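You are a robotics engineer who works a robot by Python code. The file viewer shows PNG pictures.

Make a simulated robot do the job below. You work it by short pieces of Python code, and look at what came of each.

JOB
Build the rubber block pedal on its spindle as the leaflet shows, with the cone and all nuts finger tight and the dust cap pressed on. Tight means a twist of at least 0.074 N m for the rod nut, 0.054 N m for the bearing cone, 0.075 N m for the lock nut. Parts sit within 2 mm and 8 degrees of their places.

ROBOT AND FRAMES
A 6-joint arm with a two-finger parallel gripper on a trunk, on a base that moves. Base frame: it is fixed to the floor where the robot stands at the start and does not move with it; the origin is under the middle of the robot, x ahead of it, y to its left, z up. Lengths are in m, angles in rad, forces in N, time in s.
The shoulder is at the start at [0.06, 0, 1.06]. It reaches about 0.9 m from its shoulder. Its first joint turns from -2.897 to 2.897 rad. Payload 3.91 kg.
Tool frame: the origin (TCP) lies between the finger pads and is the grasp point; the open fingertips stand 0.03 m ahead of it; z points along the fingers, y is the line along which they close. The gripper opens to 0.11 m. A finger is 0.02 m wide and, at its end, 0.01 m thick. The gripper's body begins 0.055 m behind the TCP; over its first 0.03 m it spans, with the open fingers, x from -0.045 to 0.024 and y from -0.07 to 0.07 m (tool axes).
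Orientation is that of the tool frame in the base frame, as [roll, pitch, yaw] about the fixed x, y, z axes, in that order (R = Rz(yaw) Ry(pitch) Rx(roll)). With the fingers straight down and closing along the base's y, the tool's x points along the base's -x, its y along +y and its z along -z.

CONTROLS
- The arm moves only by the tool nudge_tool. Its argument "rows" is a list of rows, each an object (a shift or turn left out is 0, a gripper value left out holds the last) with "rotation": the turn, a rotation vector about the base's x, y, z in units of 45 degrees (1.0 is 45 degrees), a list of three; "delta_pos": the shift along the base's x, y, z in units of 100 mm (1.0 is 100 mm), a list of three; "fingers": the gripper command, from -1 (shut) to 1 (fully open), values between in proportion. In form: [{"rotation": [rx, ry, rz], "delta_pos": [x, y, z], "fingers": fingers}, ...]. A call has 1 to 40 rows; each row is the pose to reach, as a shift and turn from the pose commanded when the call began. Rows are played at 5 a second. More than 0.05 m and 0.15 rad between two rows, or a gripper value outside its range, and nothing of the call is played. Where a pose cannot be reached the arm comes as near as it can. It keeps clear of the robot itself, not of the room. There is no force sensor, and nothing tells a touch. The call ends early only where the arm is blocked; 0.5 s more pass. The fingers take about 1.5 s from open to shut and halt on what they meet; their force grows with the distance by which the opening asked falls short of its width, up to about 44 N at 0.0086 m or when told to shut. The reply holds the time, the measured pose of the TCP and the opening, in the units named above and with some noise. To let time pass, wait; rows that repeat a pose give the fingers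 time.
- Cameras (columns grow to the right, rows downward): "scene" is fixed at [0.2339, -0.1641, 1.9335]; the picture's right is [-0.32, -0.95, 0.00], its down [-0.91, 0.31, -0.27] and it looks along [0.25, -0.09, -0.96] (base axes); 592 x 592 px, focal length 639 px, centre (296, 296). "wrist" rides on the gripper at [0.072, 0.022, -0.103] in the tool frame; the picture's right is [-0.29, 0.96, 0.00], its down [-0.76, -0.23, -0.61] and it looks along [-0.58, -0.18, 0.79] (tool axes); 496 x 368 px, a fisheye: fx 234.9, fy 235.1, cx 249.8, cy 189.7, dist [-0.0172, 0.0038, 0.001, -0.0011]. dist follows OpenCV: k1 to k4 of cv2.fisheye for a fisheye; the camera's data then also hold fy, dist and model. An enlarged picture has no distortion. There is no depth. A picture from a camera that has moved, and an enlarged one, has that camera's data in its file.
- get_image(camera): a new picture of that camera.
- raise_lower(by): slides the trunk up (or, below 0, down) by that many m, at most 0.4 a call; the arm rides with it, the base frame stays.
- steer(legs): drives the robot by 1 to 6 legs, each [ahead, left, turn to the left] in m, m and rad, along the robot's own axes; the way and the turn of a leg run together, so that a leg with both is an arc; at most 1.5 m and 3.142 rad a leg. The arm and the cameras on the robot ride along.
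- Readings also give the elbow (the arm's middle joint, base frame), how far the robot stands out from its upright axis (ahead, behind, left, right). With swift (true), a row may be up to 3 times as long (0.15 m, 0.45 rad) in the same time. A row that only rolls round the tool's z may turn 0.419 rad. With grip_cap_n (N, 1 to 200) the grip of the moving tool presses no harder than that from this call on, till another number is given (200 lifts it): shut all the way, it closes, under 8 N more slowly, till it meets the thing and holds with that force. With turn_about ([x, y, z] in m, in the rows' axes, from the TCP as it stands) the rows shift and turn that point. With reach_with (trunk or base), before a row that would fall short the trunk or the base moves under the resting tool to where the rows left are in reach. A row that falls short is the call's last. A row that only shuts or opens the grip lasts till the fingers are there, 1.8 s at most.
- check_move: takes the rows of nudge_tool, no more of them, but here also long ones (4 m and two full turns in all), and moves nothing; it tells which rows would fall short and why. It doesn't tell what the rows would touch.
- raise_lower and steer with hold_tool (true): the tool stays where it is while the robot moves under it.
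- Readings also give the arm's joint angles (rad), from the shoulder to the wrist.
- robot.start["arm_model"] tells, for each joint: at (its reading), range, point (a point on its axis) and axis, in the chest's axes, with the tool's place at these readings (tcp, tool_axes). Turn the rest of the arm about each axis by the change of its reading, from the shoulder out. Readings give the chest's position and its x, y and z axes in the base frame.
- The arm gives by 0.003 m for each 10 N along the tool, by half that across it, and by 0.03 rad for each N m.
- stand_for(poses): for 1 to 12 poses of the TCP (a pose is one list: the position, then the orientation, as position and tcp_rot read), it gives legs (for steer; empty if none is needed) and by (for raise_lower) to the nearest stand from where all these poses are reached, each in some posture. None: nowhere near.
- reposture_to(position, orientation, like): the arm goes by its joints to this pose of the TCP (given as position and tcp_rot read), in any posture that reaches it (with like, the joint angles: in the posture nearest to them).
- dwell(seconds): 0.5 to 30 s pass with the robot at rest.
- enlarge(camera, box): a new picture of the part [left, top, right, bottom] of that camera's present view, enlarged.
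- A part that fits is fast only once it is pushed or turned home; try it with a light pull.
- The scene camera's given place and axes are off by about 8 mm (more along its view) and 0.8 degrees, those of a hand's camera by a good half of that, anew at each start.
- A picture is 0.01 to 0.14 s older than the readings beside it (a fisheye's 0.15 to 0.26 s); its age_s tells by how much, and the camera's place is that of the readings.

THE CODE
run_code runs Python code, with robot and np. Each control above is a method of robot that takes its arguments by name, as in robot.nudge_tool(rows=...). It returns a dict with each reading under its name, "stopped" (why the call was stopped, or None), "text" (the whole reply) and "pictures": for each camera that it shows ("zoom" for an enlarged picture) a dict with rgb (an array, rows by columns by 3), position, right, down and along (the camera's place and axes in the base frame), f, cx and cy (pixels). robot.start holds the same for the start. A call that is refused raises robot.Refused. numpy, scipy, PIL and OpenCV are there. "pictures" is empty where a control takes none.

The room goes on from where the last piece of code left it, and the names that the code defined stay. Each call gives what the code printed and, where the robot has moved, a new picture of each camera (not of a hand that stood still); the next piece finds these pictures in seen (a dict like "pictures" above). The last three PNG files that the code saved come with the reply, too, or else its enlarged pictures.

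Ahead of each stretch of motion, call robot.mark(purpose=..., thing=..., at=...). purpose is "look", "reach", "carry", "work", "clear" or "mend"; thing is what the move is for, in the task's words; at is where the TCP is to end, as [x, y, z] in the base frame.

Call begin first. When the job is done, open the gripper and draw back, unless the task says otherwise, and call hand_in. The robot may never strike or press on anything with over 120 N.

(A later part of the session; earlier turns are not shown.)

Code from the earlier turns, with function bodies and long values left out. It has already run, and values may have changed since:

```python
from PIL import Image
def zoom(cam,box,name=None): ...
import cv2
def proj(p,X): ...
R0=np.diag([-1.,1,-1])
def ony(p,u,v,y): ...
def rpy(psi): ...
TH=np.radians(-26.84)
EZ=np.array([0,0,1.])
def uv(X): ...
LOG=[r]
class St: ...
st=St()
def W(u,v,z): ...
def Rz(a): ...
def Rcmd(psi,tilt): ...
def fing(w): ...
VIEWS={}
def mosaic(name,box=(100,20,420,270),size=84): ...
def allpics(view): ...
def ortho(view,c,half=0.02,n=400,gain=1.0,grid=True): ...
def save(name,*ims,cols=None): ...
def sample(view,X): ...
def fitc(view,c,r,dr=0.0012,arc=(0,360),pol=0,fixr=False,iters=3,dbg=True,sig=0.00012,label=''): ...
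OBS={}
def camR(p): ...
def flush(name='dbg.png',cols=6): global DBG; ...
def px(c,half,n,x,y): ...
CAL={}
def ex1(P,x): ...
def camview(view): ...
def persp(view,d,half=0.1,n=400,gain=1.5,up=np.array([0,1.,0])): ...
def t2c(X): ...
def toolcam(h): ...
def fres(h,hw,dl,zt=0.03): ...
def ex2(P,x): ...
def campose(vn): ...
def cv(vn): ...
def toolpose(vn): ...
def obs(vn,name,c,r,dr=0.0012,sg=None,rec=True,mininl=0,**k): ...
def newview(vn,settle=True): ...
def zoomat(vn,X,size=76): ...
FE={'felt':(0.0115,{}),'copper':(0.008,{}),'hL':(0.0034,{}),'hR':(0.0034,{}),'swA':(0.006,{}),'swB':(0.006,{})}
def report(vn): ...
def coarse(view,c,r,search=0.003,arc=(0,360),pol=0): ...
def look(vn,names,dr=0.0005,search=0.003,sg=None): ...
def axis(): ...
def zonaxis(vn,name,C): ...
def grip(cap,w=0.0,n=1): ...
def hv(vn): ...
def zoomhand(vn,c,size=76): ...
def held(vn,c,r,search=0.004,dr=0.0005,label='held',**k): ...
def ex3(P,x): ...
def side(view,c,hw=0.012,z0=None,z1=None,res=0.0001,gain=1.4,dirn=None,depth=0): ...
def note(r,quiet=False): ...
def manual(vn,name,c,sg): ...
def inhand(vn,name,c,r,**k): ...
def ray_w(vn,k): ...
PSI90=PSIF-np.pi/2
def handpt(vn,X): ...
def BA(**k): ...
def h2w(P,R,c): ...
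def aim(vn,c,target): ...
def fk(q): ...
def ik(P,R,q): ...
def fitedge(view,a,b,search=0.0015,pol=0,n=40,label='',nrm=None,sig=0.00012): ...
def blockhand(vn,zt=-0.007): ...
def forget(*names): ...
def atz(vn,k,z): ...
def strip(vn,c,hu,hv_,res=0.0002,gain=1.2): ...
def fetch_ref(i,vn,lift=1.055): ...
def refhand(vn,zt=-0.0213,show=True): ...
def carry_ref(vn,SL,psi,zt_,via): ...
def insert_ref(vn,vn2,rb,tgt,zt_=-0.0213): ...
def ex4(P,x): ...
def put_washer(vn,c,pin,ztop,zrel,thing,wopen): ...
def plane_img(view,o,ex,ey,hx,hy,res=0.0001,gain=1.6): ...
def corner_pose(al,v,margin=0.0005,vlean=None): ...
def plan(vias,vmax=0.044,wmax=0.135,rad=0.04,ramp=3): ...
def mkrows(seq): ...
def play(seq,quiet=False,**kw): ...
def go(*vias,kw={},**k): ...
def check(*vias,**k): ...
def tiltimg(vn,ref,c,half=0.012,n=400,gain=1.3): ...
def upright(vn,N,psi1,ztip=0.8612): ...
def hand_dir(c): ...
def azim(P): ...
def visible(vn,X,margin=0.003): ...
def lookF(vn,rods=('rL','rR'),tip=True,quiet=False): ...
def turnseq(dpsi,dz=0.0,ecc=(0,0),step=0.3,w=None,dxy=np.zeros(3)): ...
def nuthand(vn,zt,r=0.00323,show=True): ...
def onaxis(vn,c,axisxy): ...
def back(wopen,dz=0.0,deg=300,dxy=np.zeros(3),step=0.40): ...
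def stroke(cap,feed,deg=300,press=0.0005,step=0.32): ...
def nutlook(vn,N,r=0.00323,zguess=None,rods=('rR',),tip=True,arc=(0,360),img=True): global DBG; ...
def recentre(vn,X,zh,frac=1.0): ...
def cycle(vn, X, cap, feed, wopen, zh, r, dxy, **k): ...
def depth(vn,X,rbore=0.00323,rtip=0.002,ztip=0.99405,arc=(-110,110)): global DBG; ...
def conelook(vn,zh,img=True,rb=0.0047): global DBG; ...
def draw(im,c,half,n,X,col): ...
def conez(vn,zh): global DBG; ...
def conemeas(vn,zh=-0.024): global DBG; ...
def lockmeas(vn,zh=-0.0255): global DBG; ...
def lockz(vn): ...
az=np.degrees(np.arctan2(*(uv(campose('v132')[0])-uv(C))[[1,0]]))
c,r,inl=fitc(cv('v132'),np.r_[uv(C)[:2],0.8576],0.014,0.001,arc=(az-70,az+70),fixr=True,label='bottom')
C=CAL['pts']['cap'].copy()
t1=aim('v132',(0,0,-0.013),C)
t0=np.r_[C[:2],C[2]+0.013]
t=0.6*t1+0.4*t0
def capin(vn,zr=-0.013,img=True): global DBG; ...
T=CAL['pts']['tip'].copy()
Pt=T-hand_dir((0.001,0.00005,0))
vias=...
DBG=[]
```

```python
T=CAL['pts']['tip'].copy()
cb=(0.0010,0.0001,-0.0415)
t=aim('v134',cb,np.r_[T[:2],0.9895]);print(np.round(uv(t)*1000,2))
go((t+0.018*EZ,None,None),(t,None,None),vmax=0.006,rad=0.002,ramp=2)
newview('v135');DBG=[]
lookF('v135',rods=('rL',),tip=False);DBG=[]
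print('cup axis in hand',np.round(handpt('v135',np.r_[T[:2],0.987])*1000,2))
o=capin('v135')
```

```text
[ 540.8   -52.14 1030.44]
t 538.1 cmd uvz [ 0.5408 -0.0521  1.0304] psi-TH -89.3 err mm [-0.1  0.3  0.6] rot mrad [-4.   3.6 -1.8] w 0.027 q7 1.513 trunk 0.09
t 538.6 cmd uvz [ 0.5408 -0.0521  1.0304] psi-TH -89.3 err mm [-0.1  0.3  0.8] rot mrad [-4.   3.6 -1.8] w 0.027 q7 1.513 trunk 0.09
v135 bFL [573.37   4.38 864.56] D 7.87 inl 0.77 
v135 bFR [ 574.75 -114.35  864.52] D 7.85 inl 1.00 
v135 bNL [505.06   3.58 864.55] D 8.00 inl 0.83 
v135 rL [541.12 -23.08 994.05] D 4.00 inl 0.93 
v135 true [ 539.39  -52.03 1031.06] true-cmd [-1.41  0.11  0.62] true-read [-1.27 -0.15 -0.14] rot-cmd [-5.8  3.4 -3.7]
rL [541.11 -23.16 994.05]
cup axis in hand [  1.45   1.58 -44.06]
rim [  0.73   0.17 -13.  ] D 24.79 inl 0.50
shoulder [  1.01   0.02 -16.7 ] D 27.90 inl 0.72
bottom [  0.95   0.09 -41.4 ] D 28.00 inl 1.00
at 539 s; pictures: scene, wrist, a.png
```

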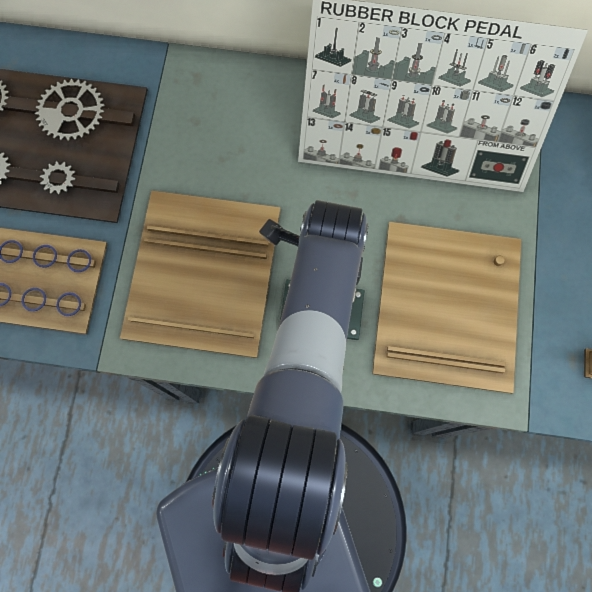

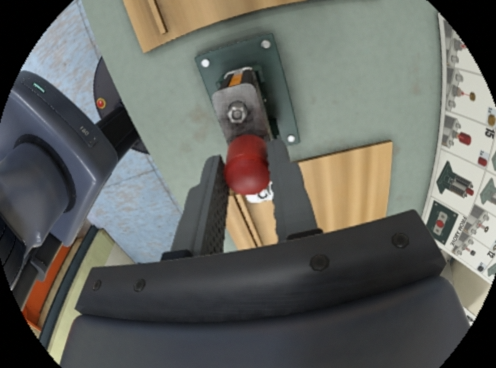

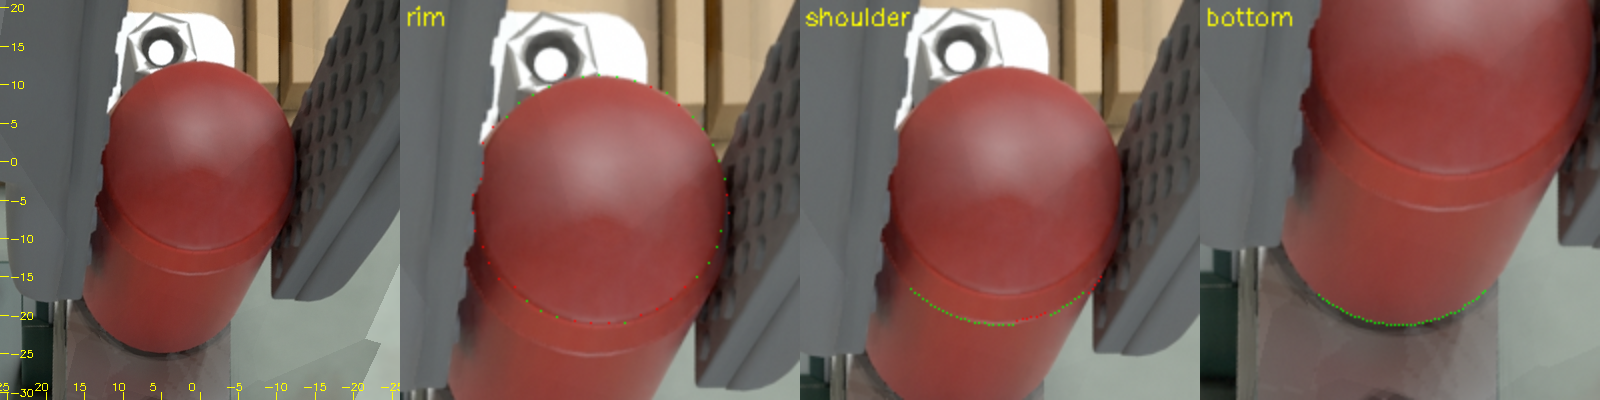

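```python
t=aim('v135',cb,np.r_[T[:2],0.9876]);print(np.round(uv(t)*1000,2))
go((t,None,None),vmax=0.0012,ramp=1.5)
newview('v136');DBG=[]
lookF('v136',rods=('rL',),tip=False);DBG=[]
print('cup axis in hand',np.round(handpt('v136',np.r_[T[:2],0.987])*1000,2))
o=capin('v136')
```

```text
[ 542.28  -52.59 1028.47]
t 539.6 cmd uvz [ 0.5423 -0.0526  1.0285] psi-TH -89.3 err mm [ 0.2 -0.7  1. ] rot mrad [-2.   3.6 -1.8] w 0.027 q7 1.508 trunk 0.09
t 540.1 cmd uvz [ 0.5423 -0.0526  1.0285] psi-TH -89.3 err mm [ 0.  -0.7  1. ] rot mrad [-4.   3.6 -1.8] w 0.027 q7 1.51 trunk 0.09
v136 bFL [574.37   5.16 864.57] D 7.80 inl 0.78 
v136 bNL [506.62   4.45 864.56] D 7.93 inl 0.83 
v136 rL [540.82 -22.77 994.12] D 4.00 inl 1.00 
v136 true [ 541.9   -53.63 1028.22] true-cmd [-0.38 -1.05 -0.25] true-read [-0.38 -0.33 -1.28] rot-cmd [-5.7  2.7 -4. ]
rL [541.01 -23.05 994.05]
cup axis in hand [ -0.16  -0.95 -41.22]
rim [  0.71   0.17 -13.  ] D 24.79 inl 0.54
shoulder [  1.01   0.02 -16.7 ] D 27.90 inl 0.74
bottom [  0.95   0.09 -41.4 ] D 28.00 inl 1.00
at 540 s; pictures: scene, wrist, a.png
```

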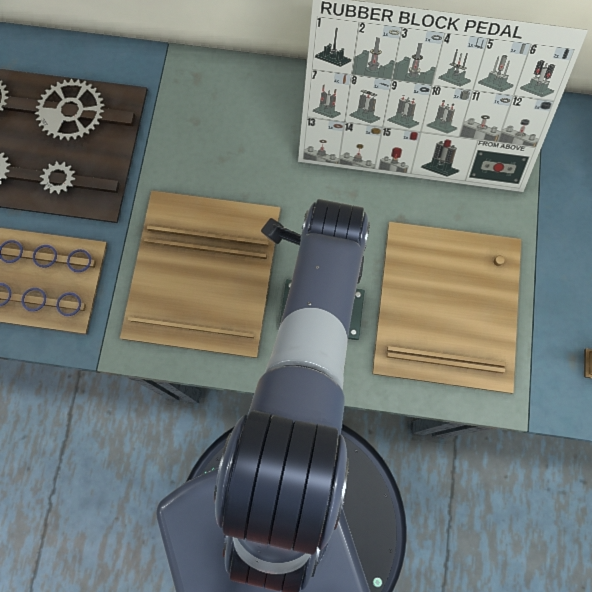

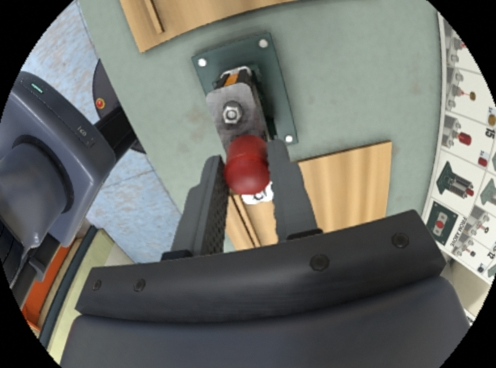

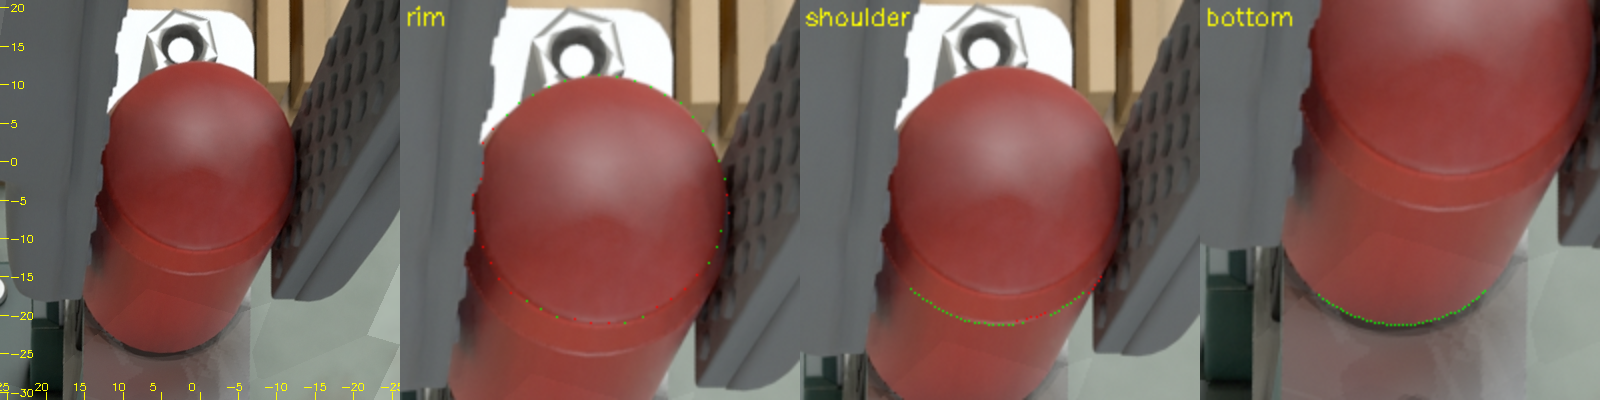

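```python
robot.mark(purpose='work',thing='dust cap',at=[float(x) for x in W(0.5413,-0.0517,1.025)])
t=W(0.54135,-0.0517,1.0284)
go((t,None,None),(t-0.005*EZ,None,None),vmax=0.0012,rad=0.0004,ramp=1.5)
def caplook(vn,img=True):
    global DBG
    newview(vn);DBG=[]
    lookF(vn,rods=('rL',),tip=False);DBG=[]
    print('cup axis in hand',np.round(handpt(vn,np.r_[T[:2],0.987])*1000,2))
    o=capin(vn,img=img)
    P,R=toolpose(vn);print('rim (as held)',np.round(uv(h2w(P,R,o[0]))*1000,2),'bottom',np.round(uv(h2w(P,R,o[2]))*1000,2))
    return o
o=caplook('v137')
```

```text
t 541.6 cmd uvz [ 0.5413 -0.0517  1.0234] psi-TH -89.3 err mm [ 1.8 -0.6  2.8] rot mrad [-4.   3.6 -1.8] w 0.027 q7 1.513 trunk 0.09
t 542.1 cmd uvz [ 0.5413 -0.0517  1.0234] psi-TH -89.3 err mm [ 1.8 -0.6  2.8] rot mrad [-4.   3.6 -1.8] w 0.027 q7 1.513 trunk 0.09
v137 bFL [575.74   6.74 864.57] D 7.79 inl 0.79 
v137 bNL [507.83   5.95 864.56] D 7.93 inl 0.82 
v137 rL [541.29 -22.56 994.11] D 4.00 inl 0.94 
v137 true [ 541.1   -52.57 1026.12] true-cmd [-0.25 -0.87  2.72] true-read [-2.02 -0.26 -0.08] rot-cmd [-5.7  1.7 -3.2]
rL [541.09 -22.91 994.05]
cup axis in hand [  0.92  -0.21 -39.13]
rim [  0.74   0.2  -13.  ] D 24.86 inl 0.47
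shoulder [  1.01   0.03 -16.7 ] D 27.90 inl 0.74
bottom [  0.98   0.07 -41.4 ] D 28.00 inl 0.98
rim (as held) [ 541.29  -53.39 1013.13] bottom [541.11 -53.79 984.73]
at 542 s; pictures: scene, wrist, a.png
```

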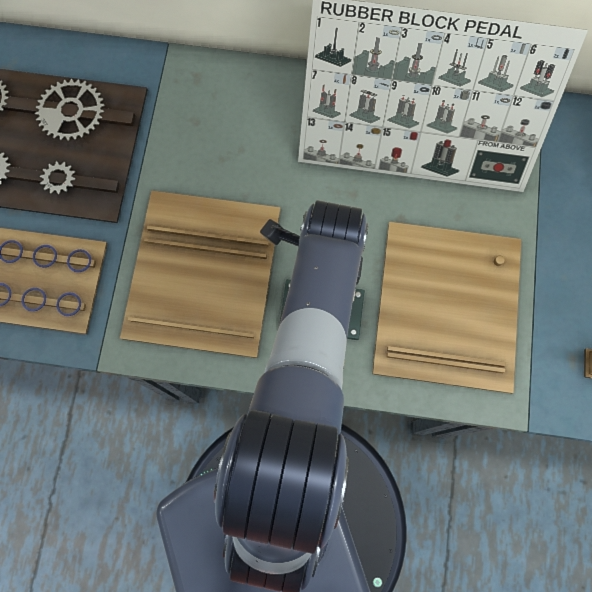

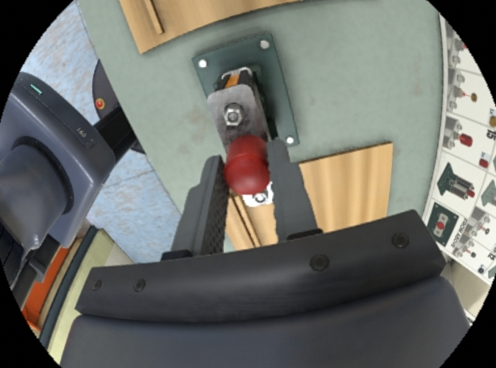

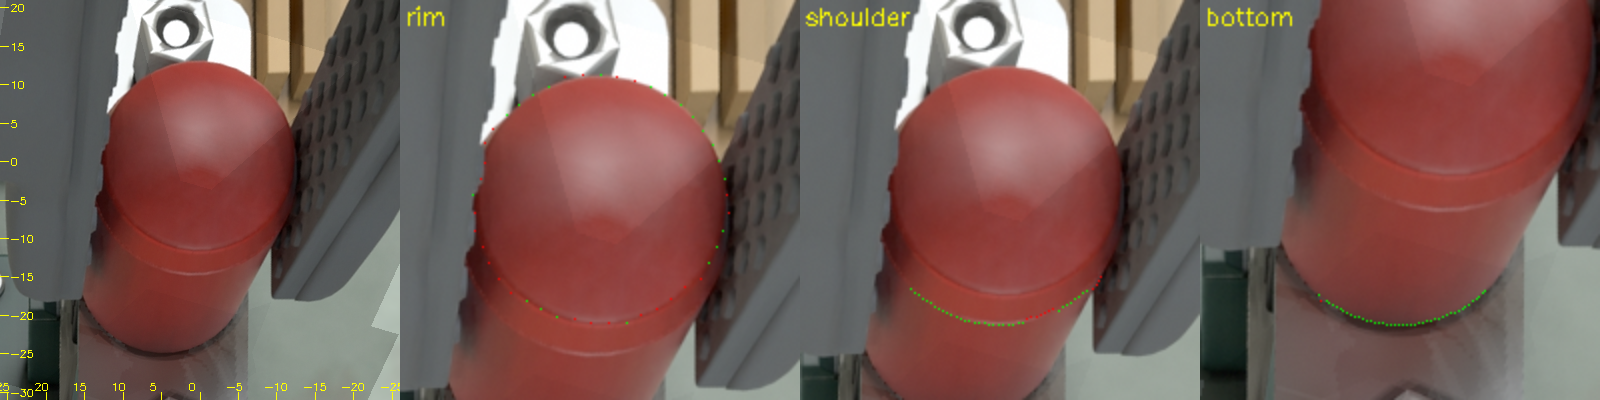

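```python
go((st.P-0.0058*EZ,None,None),vmax=0.0016,ramp=1.5)
o=caplook('v138')
```

```text
t 543.2 cmd uvz [ 0.5413 -0.0517  1.0176] psi-TH -89.3 err mm [-0.4 -0.4  7.6] rot mrad [-4.  -0.6 -1.8] w 0.027 q7 1.511 trunk 0.09
t 543.7 cmd uvz [ 0.5413 -0.0517  1.0176] psi-TH -89.3 err mm [-0.4 -0.3  7.6] rot mrad [-4.   0.4 -1.8] w 0.027 q7 1.513 trunk 0.09
v138 bFL [574.42   5.57 864.57] D 7.85 inl 0.76 
v138 bNL [506.3    4.84 864.56] D 7.98 inl 0.82 
v138 rL [541.11 -22.74 994.1 ] D 4.00 inl 0.90 
v138 true [ 540.8   -52.8  1025.23] true-cmd [-0.55 -1.1   7.63] true-read [-0.14 -0.83  0.03] rot-cmd [-6.2 -1.4 -4.2]
rL [541.09 -22.89 994.05]
cup axis in hand [  0.68  -0.02 -38.24]
rim [  0.79   0.17 -13.  ] D 24.85 inl 0.52
shoulder [  1.07  -0.   -16.7 ] D 27.90 inl 0.79
bottom [  1.1   -0.07 -41.4 ] D 28.00 inl 0.77
rim (as held) [ 540.99  -53.67 1012.24] bottom [540.79 -54.15 983.84]
at 544 s; pictures: scene, wrist, a.png
```

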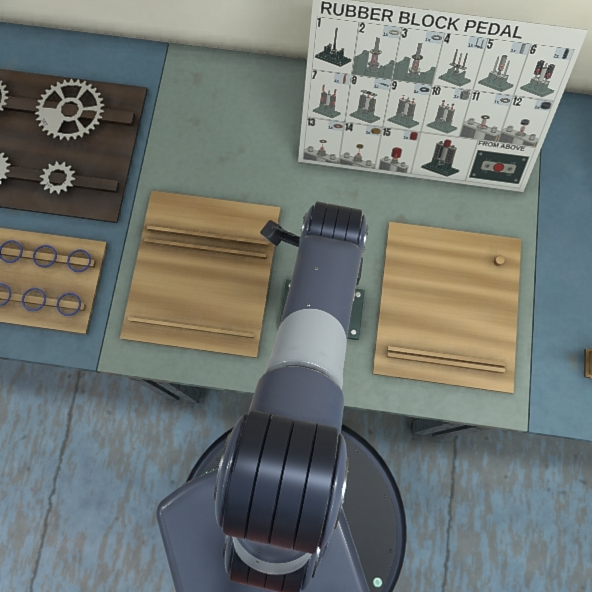

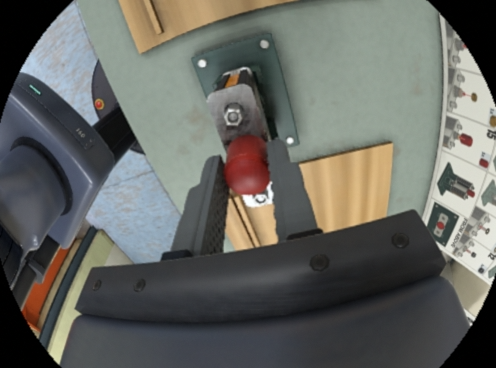

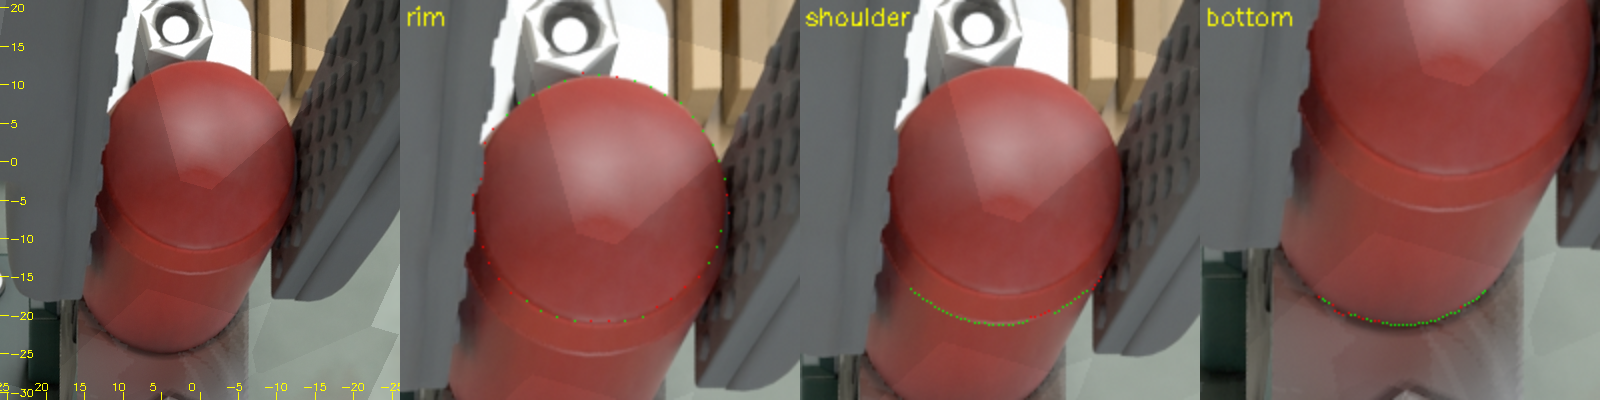

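```python
go((np.r_[st.P[:2],1.0269],None,None),vmax=0.003,ramp=1.5)
o=caplook('v139')
```

```text
t 545.0 cmd uvz [ 0.5413 -0.0517  1.0269] psi-TH -89.3 err mm [ 1.6 -0.4 -1. ] rot mrad [-4.1  4.5 -0.8] w 0.027 q7 1.513 trunk 0.09
t 545.5 cmd uvz [ 0.5413 -0.0517  1.0269] psi-TH -89.3 err mm [ 1.6 -0.4 -0.9] rot mrad [-4.1  4.5 -0.8] w 0.027 q7 1.513 trunk 0.09
v139 bFL [574.35   6.96 864.57] D 7.80 inl 0.79 
v139 bNL [506.31   6.01 864.56] D 7.96 inl 0.83 
v139 rL [541.73 -22.64 994.09] D 4.00 inl 0.87 
v139 true [ 541.2   -52.46 1026.22] true-cmd [-0.15 -0.76 -0.68] true-read [-1.7  -0.38  0.22] rot-cmd [-5.9  1.9 -3.8]
rL [541.2  -22.84 994.05]
cup axis in hand [  1.02  -0.3  -39.23]
rim [  0.8    0.17 -13.  ] D 24.84 inl 0.53
shoulder [  1.07   0.02 -16.7 ] D 27.90 inl 0.78
bottom [  1.06   0.01 -41.4 ] D 28.00 inl 0.78
rim (as held) [ 541.36  -53.34 1013.23] bottom [541.14 -53.77 984.83]
at 546 s; pictures: scene, wrist, a.png
```

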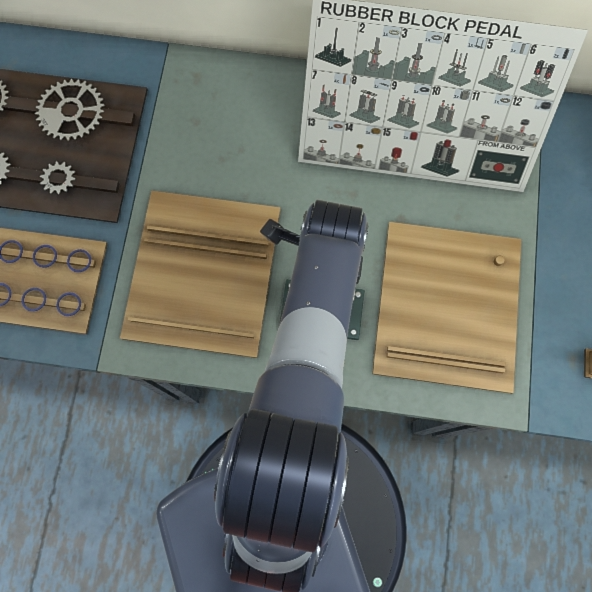

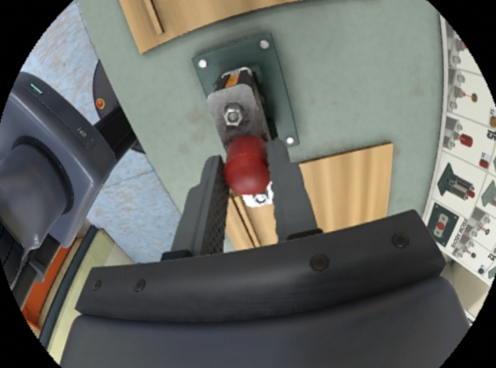

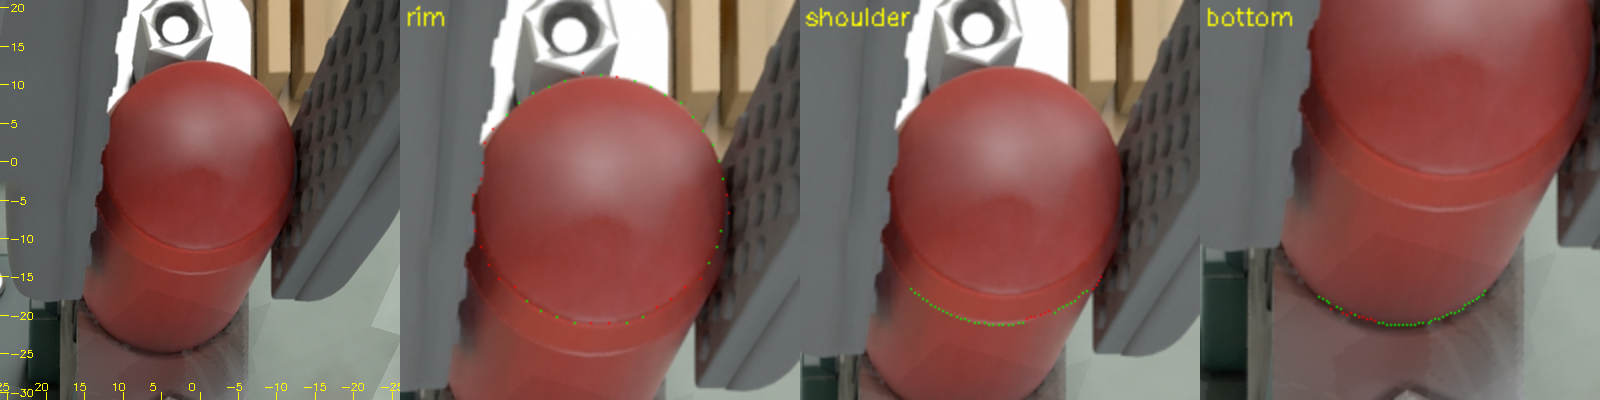

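```python
def relz(vn,zoomnew=False):
    global DBG
    if zoomnew:
        zoomat(vn,W(0.5406,-0.0851,0.99405),size=66)
    out=[]
    for nm,X in(('rL',W(0.5411,-0.0232,0.99405)),('rR',W(0.5406,-0.0851,0.99405))):
        hp=handpt(vn,X);c=coarse(hv(vn),hp,0.002,0.0012);c,r,inl=fitc(hv(vn),c,0.002,0.0003,fixr=True,label=vn+nm);out.append(c)
    p=uv(hv(vn)['base']['position']);d=[(c-p)/(p[2]-c[2]) for c in out]
    D=np.hypot(0.0619,0.0005)/np.linalg.norm(d[0][:2]-d[1][:2]);A=p+d[0]*D;B=p+d[1]*D
    print(vn,'rod ends in hand: mid',np.round((A+B)*500,2),' rays',np.round(d[0][:2],4),np.round(d[1][:2],4))
DBG=[]
relz('v139',True)
for v in('v135','v136','v137','v138','v139'): relz(v)
flush('a.png',cols=6)
```

```text
v139 rod ends in hand: mid [  0.89   0.2  -31.19]  rays [ 0.3152 -0.1745] [ 0.8064 -0.1783]
v135 rod ends in hand: mid [  1.96   1.59 -37.09]  rays [ 0.3093 -0.1546] [ 0.7785 -0.1612]
v136 rod ends in hand: mid [  0.33  -1.09 -34.57]  rays [ 0.3027 -0.1784] [ 0.7811 -0.185 ]
v137 rod ends in hand: mid [  1.27  -0.1  -32.4 ]  rays [ 0.3152 -0.1747] [ 0.8018 -0.1794]
v138 rod ends in hand: mid [  0.93   0.17 -31.24]  rays [ 0.3154 -0.1745] [ 0.8064 -0.1786]
v139 rod ends in hand: mid [  0.89   0.2  -31.19]  rays [ 0.3152 -0.1745] [ 0.8064 -0.1783]
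at 546 s; pictures: a.png
```

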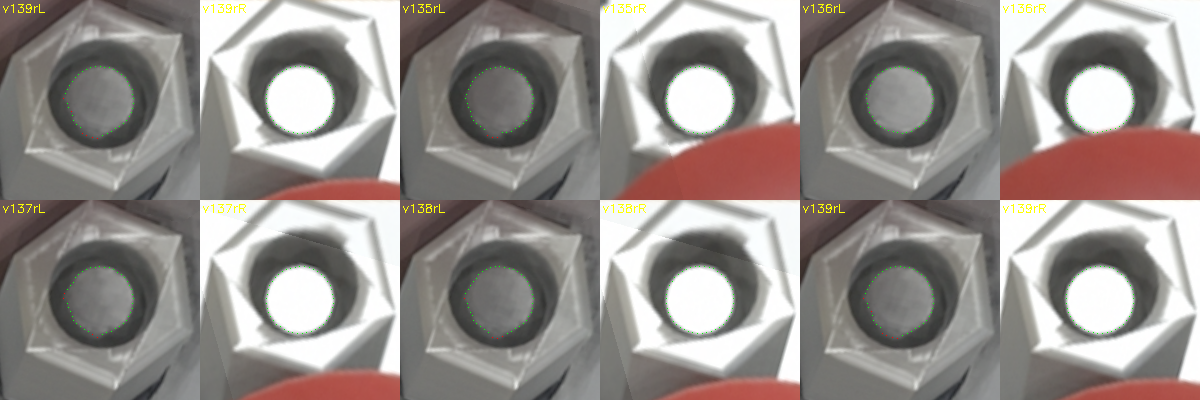

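```python
for v in('v135','v136','v137','v138','v139'):
    pt,Rt=toolcam(CAL['h']);Rw=Rz(TH)@R0@Rt
    s=v
    ds={}
    for k in('bFL','bNL'):
        d=uv(Rw@OBS[(v,k)][0]);d=d/-d[2];ds[k]=d;s+=' %s %s'%(k,np.round(d[:2],4))
    L=np.linalg.norm((CAL['pts']['bFL']-CAL['pts']['bNL']));D=L/np.linalg.norm(ds['bFL'][:2]-ds['bNL'][:2])
    print(s,'depth %.2f'%(D*1000),'cmd z %.2f'%(VIEWS[v]['rec']['cP'][2]*1000),'read z %.2f'%(VIEWS[v]['rec']['position'][2]*1000))
for l in LOG[-8:]: print(np.round(l['cP'][2]*1000,2),np.round(l['position'][2]*1000,2),{k:l[k] for k in l if 'joint' in k.lower() or k=='q'})
```

```text
v135 bFL [0.0436 0.0508] bNL [ 0.0447 -0.2097] depth 260.89 cmd z 1030.44 read z 1031.20
v136 bFL [0.038  0.0411] bNL [ 0.0391 -0.222 ] depth 258.32 cmd z 1028.47 read z 1029.50
v137 bFL [0.0426 0.0441] bNL [ 0.0435 -0.2215] depth 255.84 cmd z 1023.40 read z 1026.20
v138 bFL [0.0414 0.0434] bNL [ 0.0425 -0.2234] depth 254.79 cmd z 1017.60 read z 1025.20
v139 bFL [0.0425 0.0437] bNL [ 0.0439 -0.2219] depth 255.88 cmd z 1026.90 read z 1026.00
1028.47 1029.5 {'joint angles': [0.524, 0.314, 0.0, 1.735, -0.003, 1.094, 1.508], "joints allow a turn about the tool's z of": [1.396, -4.363]}
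1028.47 1029.5 {'joint angles': [0.524, 0.314, 0.0, 1.737, -0.003, 1.094, 1.51]}
1023.4 1026.2 {'joint angles': [0.518, 0.318, 0.0, 1.742, -0.003, 1.086, 1.513], "joints allow a turn about the tool's z of": [1.396, -4.363]}
1023.4 1026.2 {'joint angles': [0.518, 0.318, 0.0, 1.742, -0.003, 1.086, 1.513]}
1017.6 1025.2 {'joint angles': [0.52, 0.319, 0.0, 1.744, -0.003, 1.079, 1.511], "joints allow a turn about the tool's z of": [1.396, -4.363]}
1017.6 1025.2 {'joint angles': [0.52, 0.319, 0.0, 1.744, -0.003, 1.079, 1.513]}
1026.9 1025.9 {'joint angles': [0.52, 0.318, 0.0, 1.74, -0.003, 1.087, 1.513], "joints allow a turn about the tool's z of": [1.396, -4.363]}
1026.9 1026.0 {'joint angles': [0.52, 0.318, 0.0, 1.74, -0.003, 1.087, 1.513]}
at 546 s; pictures: none, as the robot has not moved
```

```python
go((np.r_[st.P[:2],1.0136],None,None),vmax=0.003,ramp=2,kw=dict(grip_cap_n=32))
o=caplook('v140');DBG=[];relz('v140',True);DBG=[]
def basedepth(v):
    pt,Rt=toolcam(CAL['h']);Rw=Rz(TH)@R0@Rt;ds={}
    for k in('bFL','bNL'):
        d=uv(Rw@OBS[(v,k)][0]);ds[k]=d/-d[2]
    L=np.linalg.norm((CAL['pts']['bFL']-CAL['pts']['bNL']));print(v,'depth %.2f'%(1000*L/np.linalg.norm(ds['bFL'][:2]-ds['bNL'][:2])))
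basedepth('v140')
```

```text
t 547.2 cmd uvz [ 0.5413 -0.0517  1.0136] psi-TH -89.3 err mm [ 0.8 -0.2  8.4] rot mrad [-4.  -2.6 -5.8] w 0.0269 q7 1.517 trunk 0.09
t 547.7 cmd uvz [ 0.5413 -0.0517  1.0136] psi-TH -89.3 err mm [ 0.8 -0.2  8.3] rot mrad [-4.  -1.6 -5.8] w 0.0272 q7 1.515 trunk 0.09
v140 bFL [573.66   6.38 864.57] D 7.82 inl 0.78 
v140 bNL [505.81   5.47 864.56] D 7.93 inl 0.81 
v140 rL [541.24 -22.44 994.07] D 4.00 inl 0.86 
v140 true [ 541.    -52.73 1022.14] true-cmd [-0.35 -1.03  8.54] true-read [-1.14 -0.82  0.24] rot-cmd [-5.2 -1.3 -6.3]
rL [541.2  -22.76 994.05]
cup axis in hand [  0.8   -0.22 -35.14]
rim [  2.84  -0.48 -13.  ] D 25.48 inl 0.56
shoulder [  2.68  -0.62 -16.7 ] D 27.90 inl 0.60
bottom [  2.36  -0.6  -41.4 ] D 28.00 inl 0.74
rim (as held) [ 540.55  -55.65 1009.15] bottom [540.47 -55.31 980.75]
v140 rod ends in hand: mid [  0.92   0.17 -28.17]  rays [ 0.3232 -0.1802] [ 0.8265 -0.1817]
v140 depth 251.93
at 548 s; pictures: scene, wrist, a.png
```

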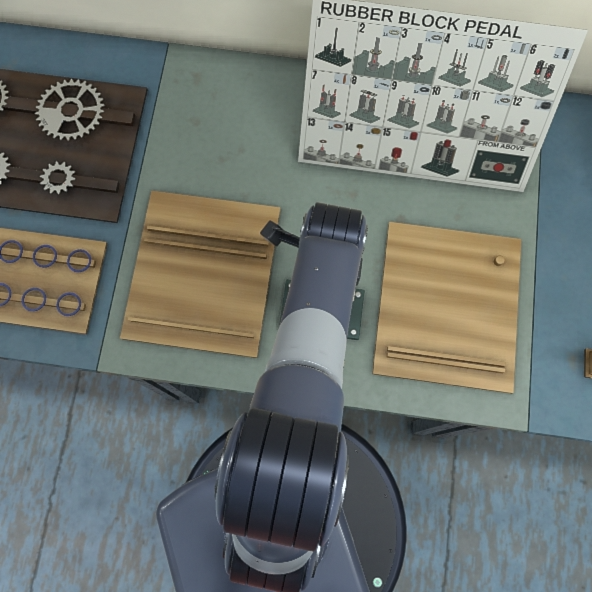

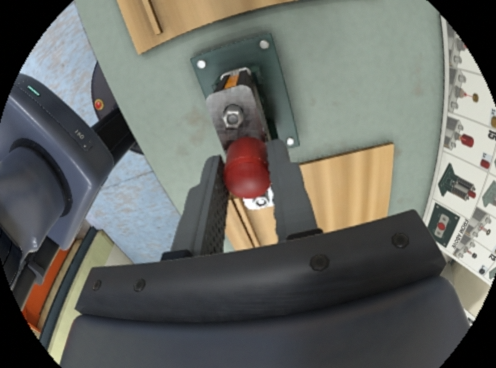

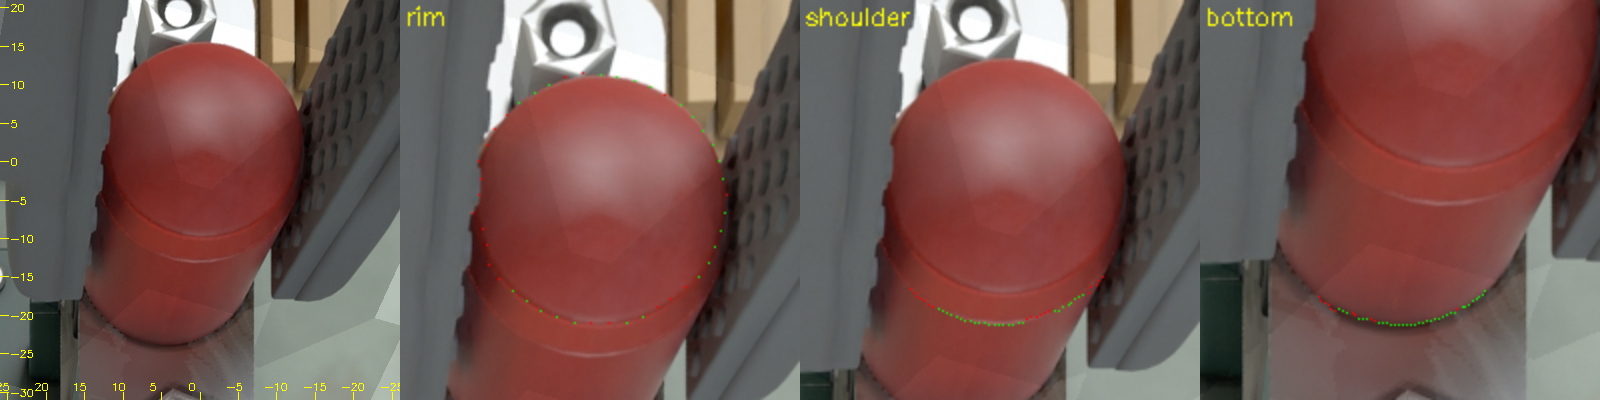

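```python
end=W(0.470,0.090,1.16)
robot.mark(purpose='clear',thing='dust cap',at=[float(x) for x in end])
go((np.r_[st.P[:2],1.0215],None,None),vmax=0.004,ramp=1.5)
play([(st.P.copy(),st.psi,0.042)],quiet=True)
vias=[(np.r_[st.P[:2],1.085],None,0.05),(end,None,0.08)]
print(check(*vias,rad=[0.03]))
go(*vias,rad=[0.03])
newview('v141')
s=zoom('scene',[276,245,376,345])['rgb']
zoomat('v141',W(0.54,-0.054,0.96),size=130)
save('a.png',s)
```

```text
t 548.6 cmd uvz [ 0.5413 -0.0517  1.0215] psi-TH -89.3 err mm [0.7 0.1 0.5] rot mrad [-6.  -1.6 -3.8] w 0.0272 q7 1.518 trunk 0.09
every row is in reach
t 551.5 cmd uvz [0.47 0.09 1.16] psi-TH -89.3 err mm [-0.7  1.2 -1.2] rot mrad [-0.   0.6 -1.8] w 0.0796 q7 1.958 trunk 0.09
t 552.0 cmd uvz [0.47 0.09 1.16] psi-TH -89.3 err mm [-0.6  1.2 -1.4] rot mrad [-0.   1.6 -1.8] w 0.0796 q7 1.958 trunk 0.09
at 552 s; pictures: scene, wrist, a.png
```

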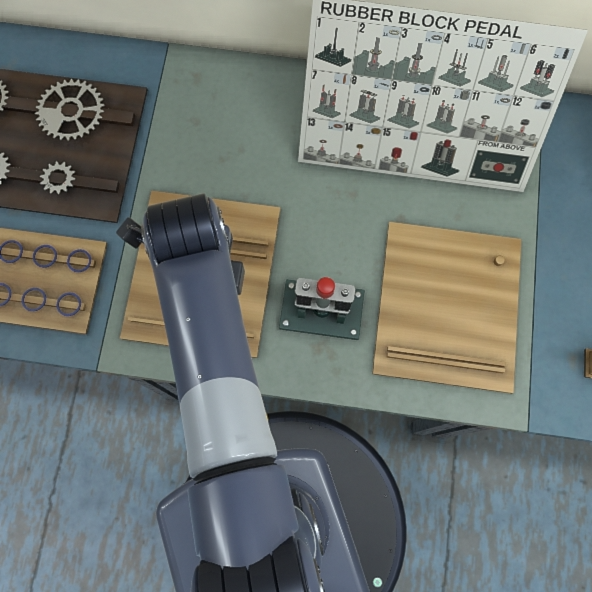

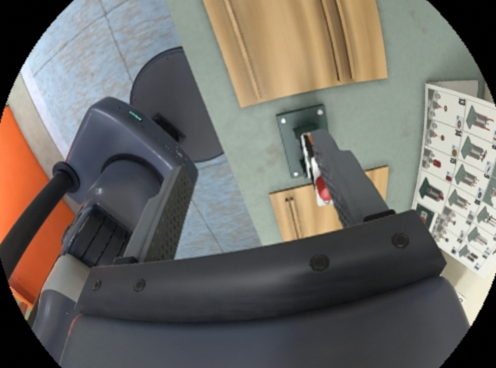

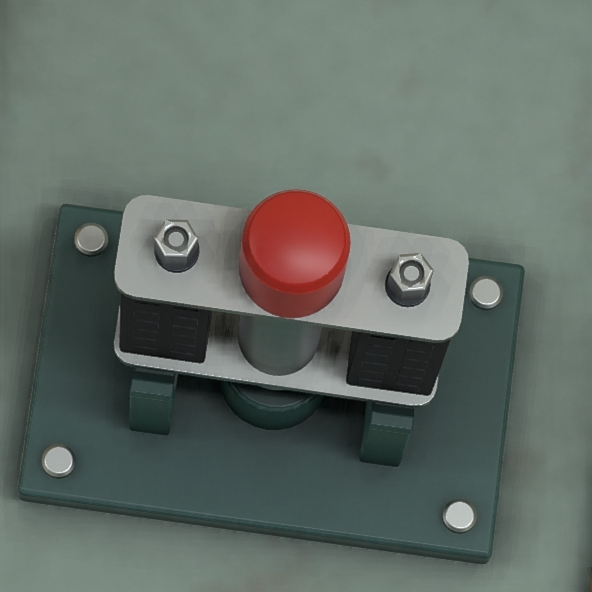

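```python
p=robot.get_image(camera='scene')['pictures']['scene']
z1=zoom('scene',[276,245,376,345])
VIEWS['scene_end']=dict(base=p,z=[z1],rec=LOG[-1])
v=cv('scene_end');T=uv(CAL['pts']['tip']);DBG=[]
c=coarse(v,np.r_[T[:2],1.0122],0.01225,0.002);c,r,inl=fitc(v,c,0.01225,0.0005,label='cap rim');print('cap rim',np.round(c*1000,2),r*2000,inl)
c,r,inl=fitc(v,np.r_[T[:2],0.9837],0.014,0.0008,arc=(125,235),fixr=True,label='cap bottom');print('cap bottom',np.round(c*1000,2),inl)
for X in[(0.5411,-0.0232,0.99405),(0.5406,-0.0851,0.99405)]:
    c=coarse(v,np.array(X),0.002,0.001);c,r,inl=fitc(v,c,0.002,0.0003,fixr=True,label='rod');print('rod end',np.round(c*1000,2),inl)
flush('b.png')
s0=robot.start['pictures']['scene']['rgb']
save('a.png',s0,p['rgb'])
a=zoom('scene',[380,215,530,395])['rgb'];Image.fromarray(a).save('c.png')
```

```text
cap rim [ 541.01  -53.29 1012.2 ] 24.65995702780509 0.6222222222222222
cap bottom [541.03 -53.32 983.7 ] 0.9888888888888889
rod end [540.92 -22.35 994.05] 1.0
rod end [541.05 -84.34 994.05] 1.0
at 552 s; pictures: b.png, a.png, c.png
```

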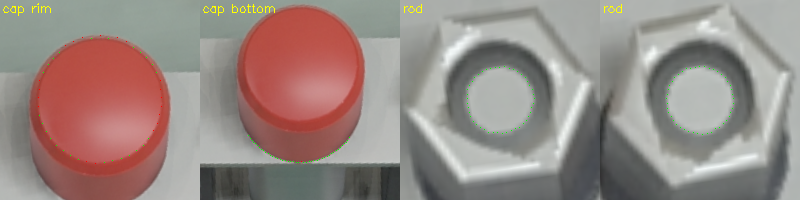

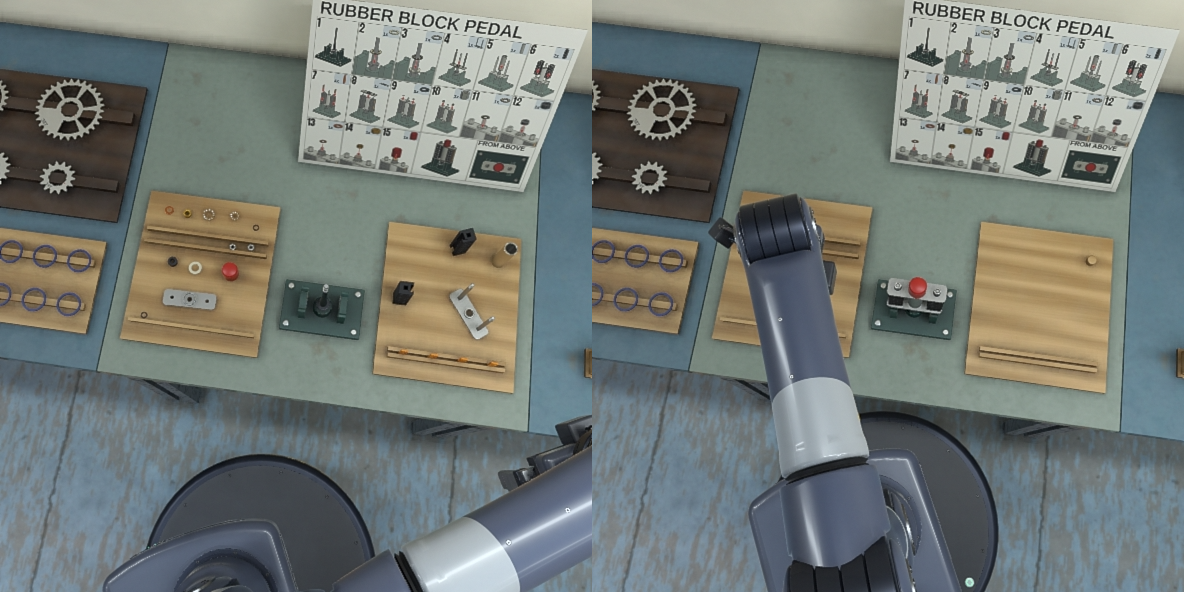

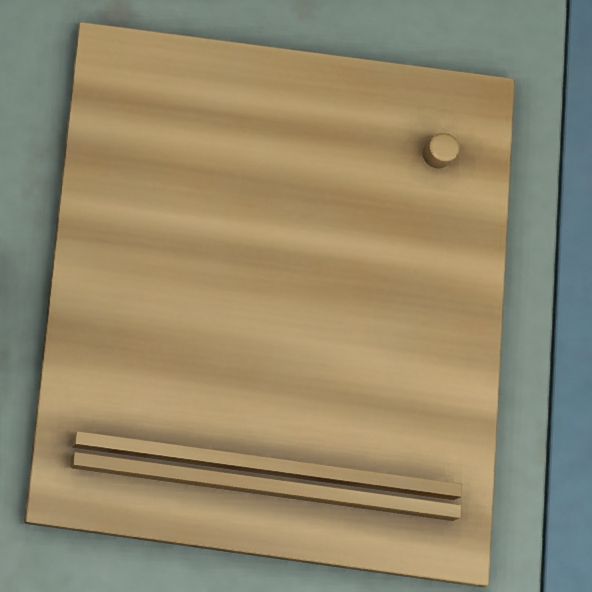

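Request:
hand_in()

```text
Handed in.
```

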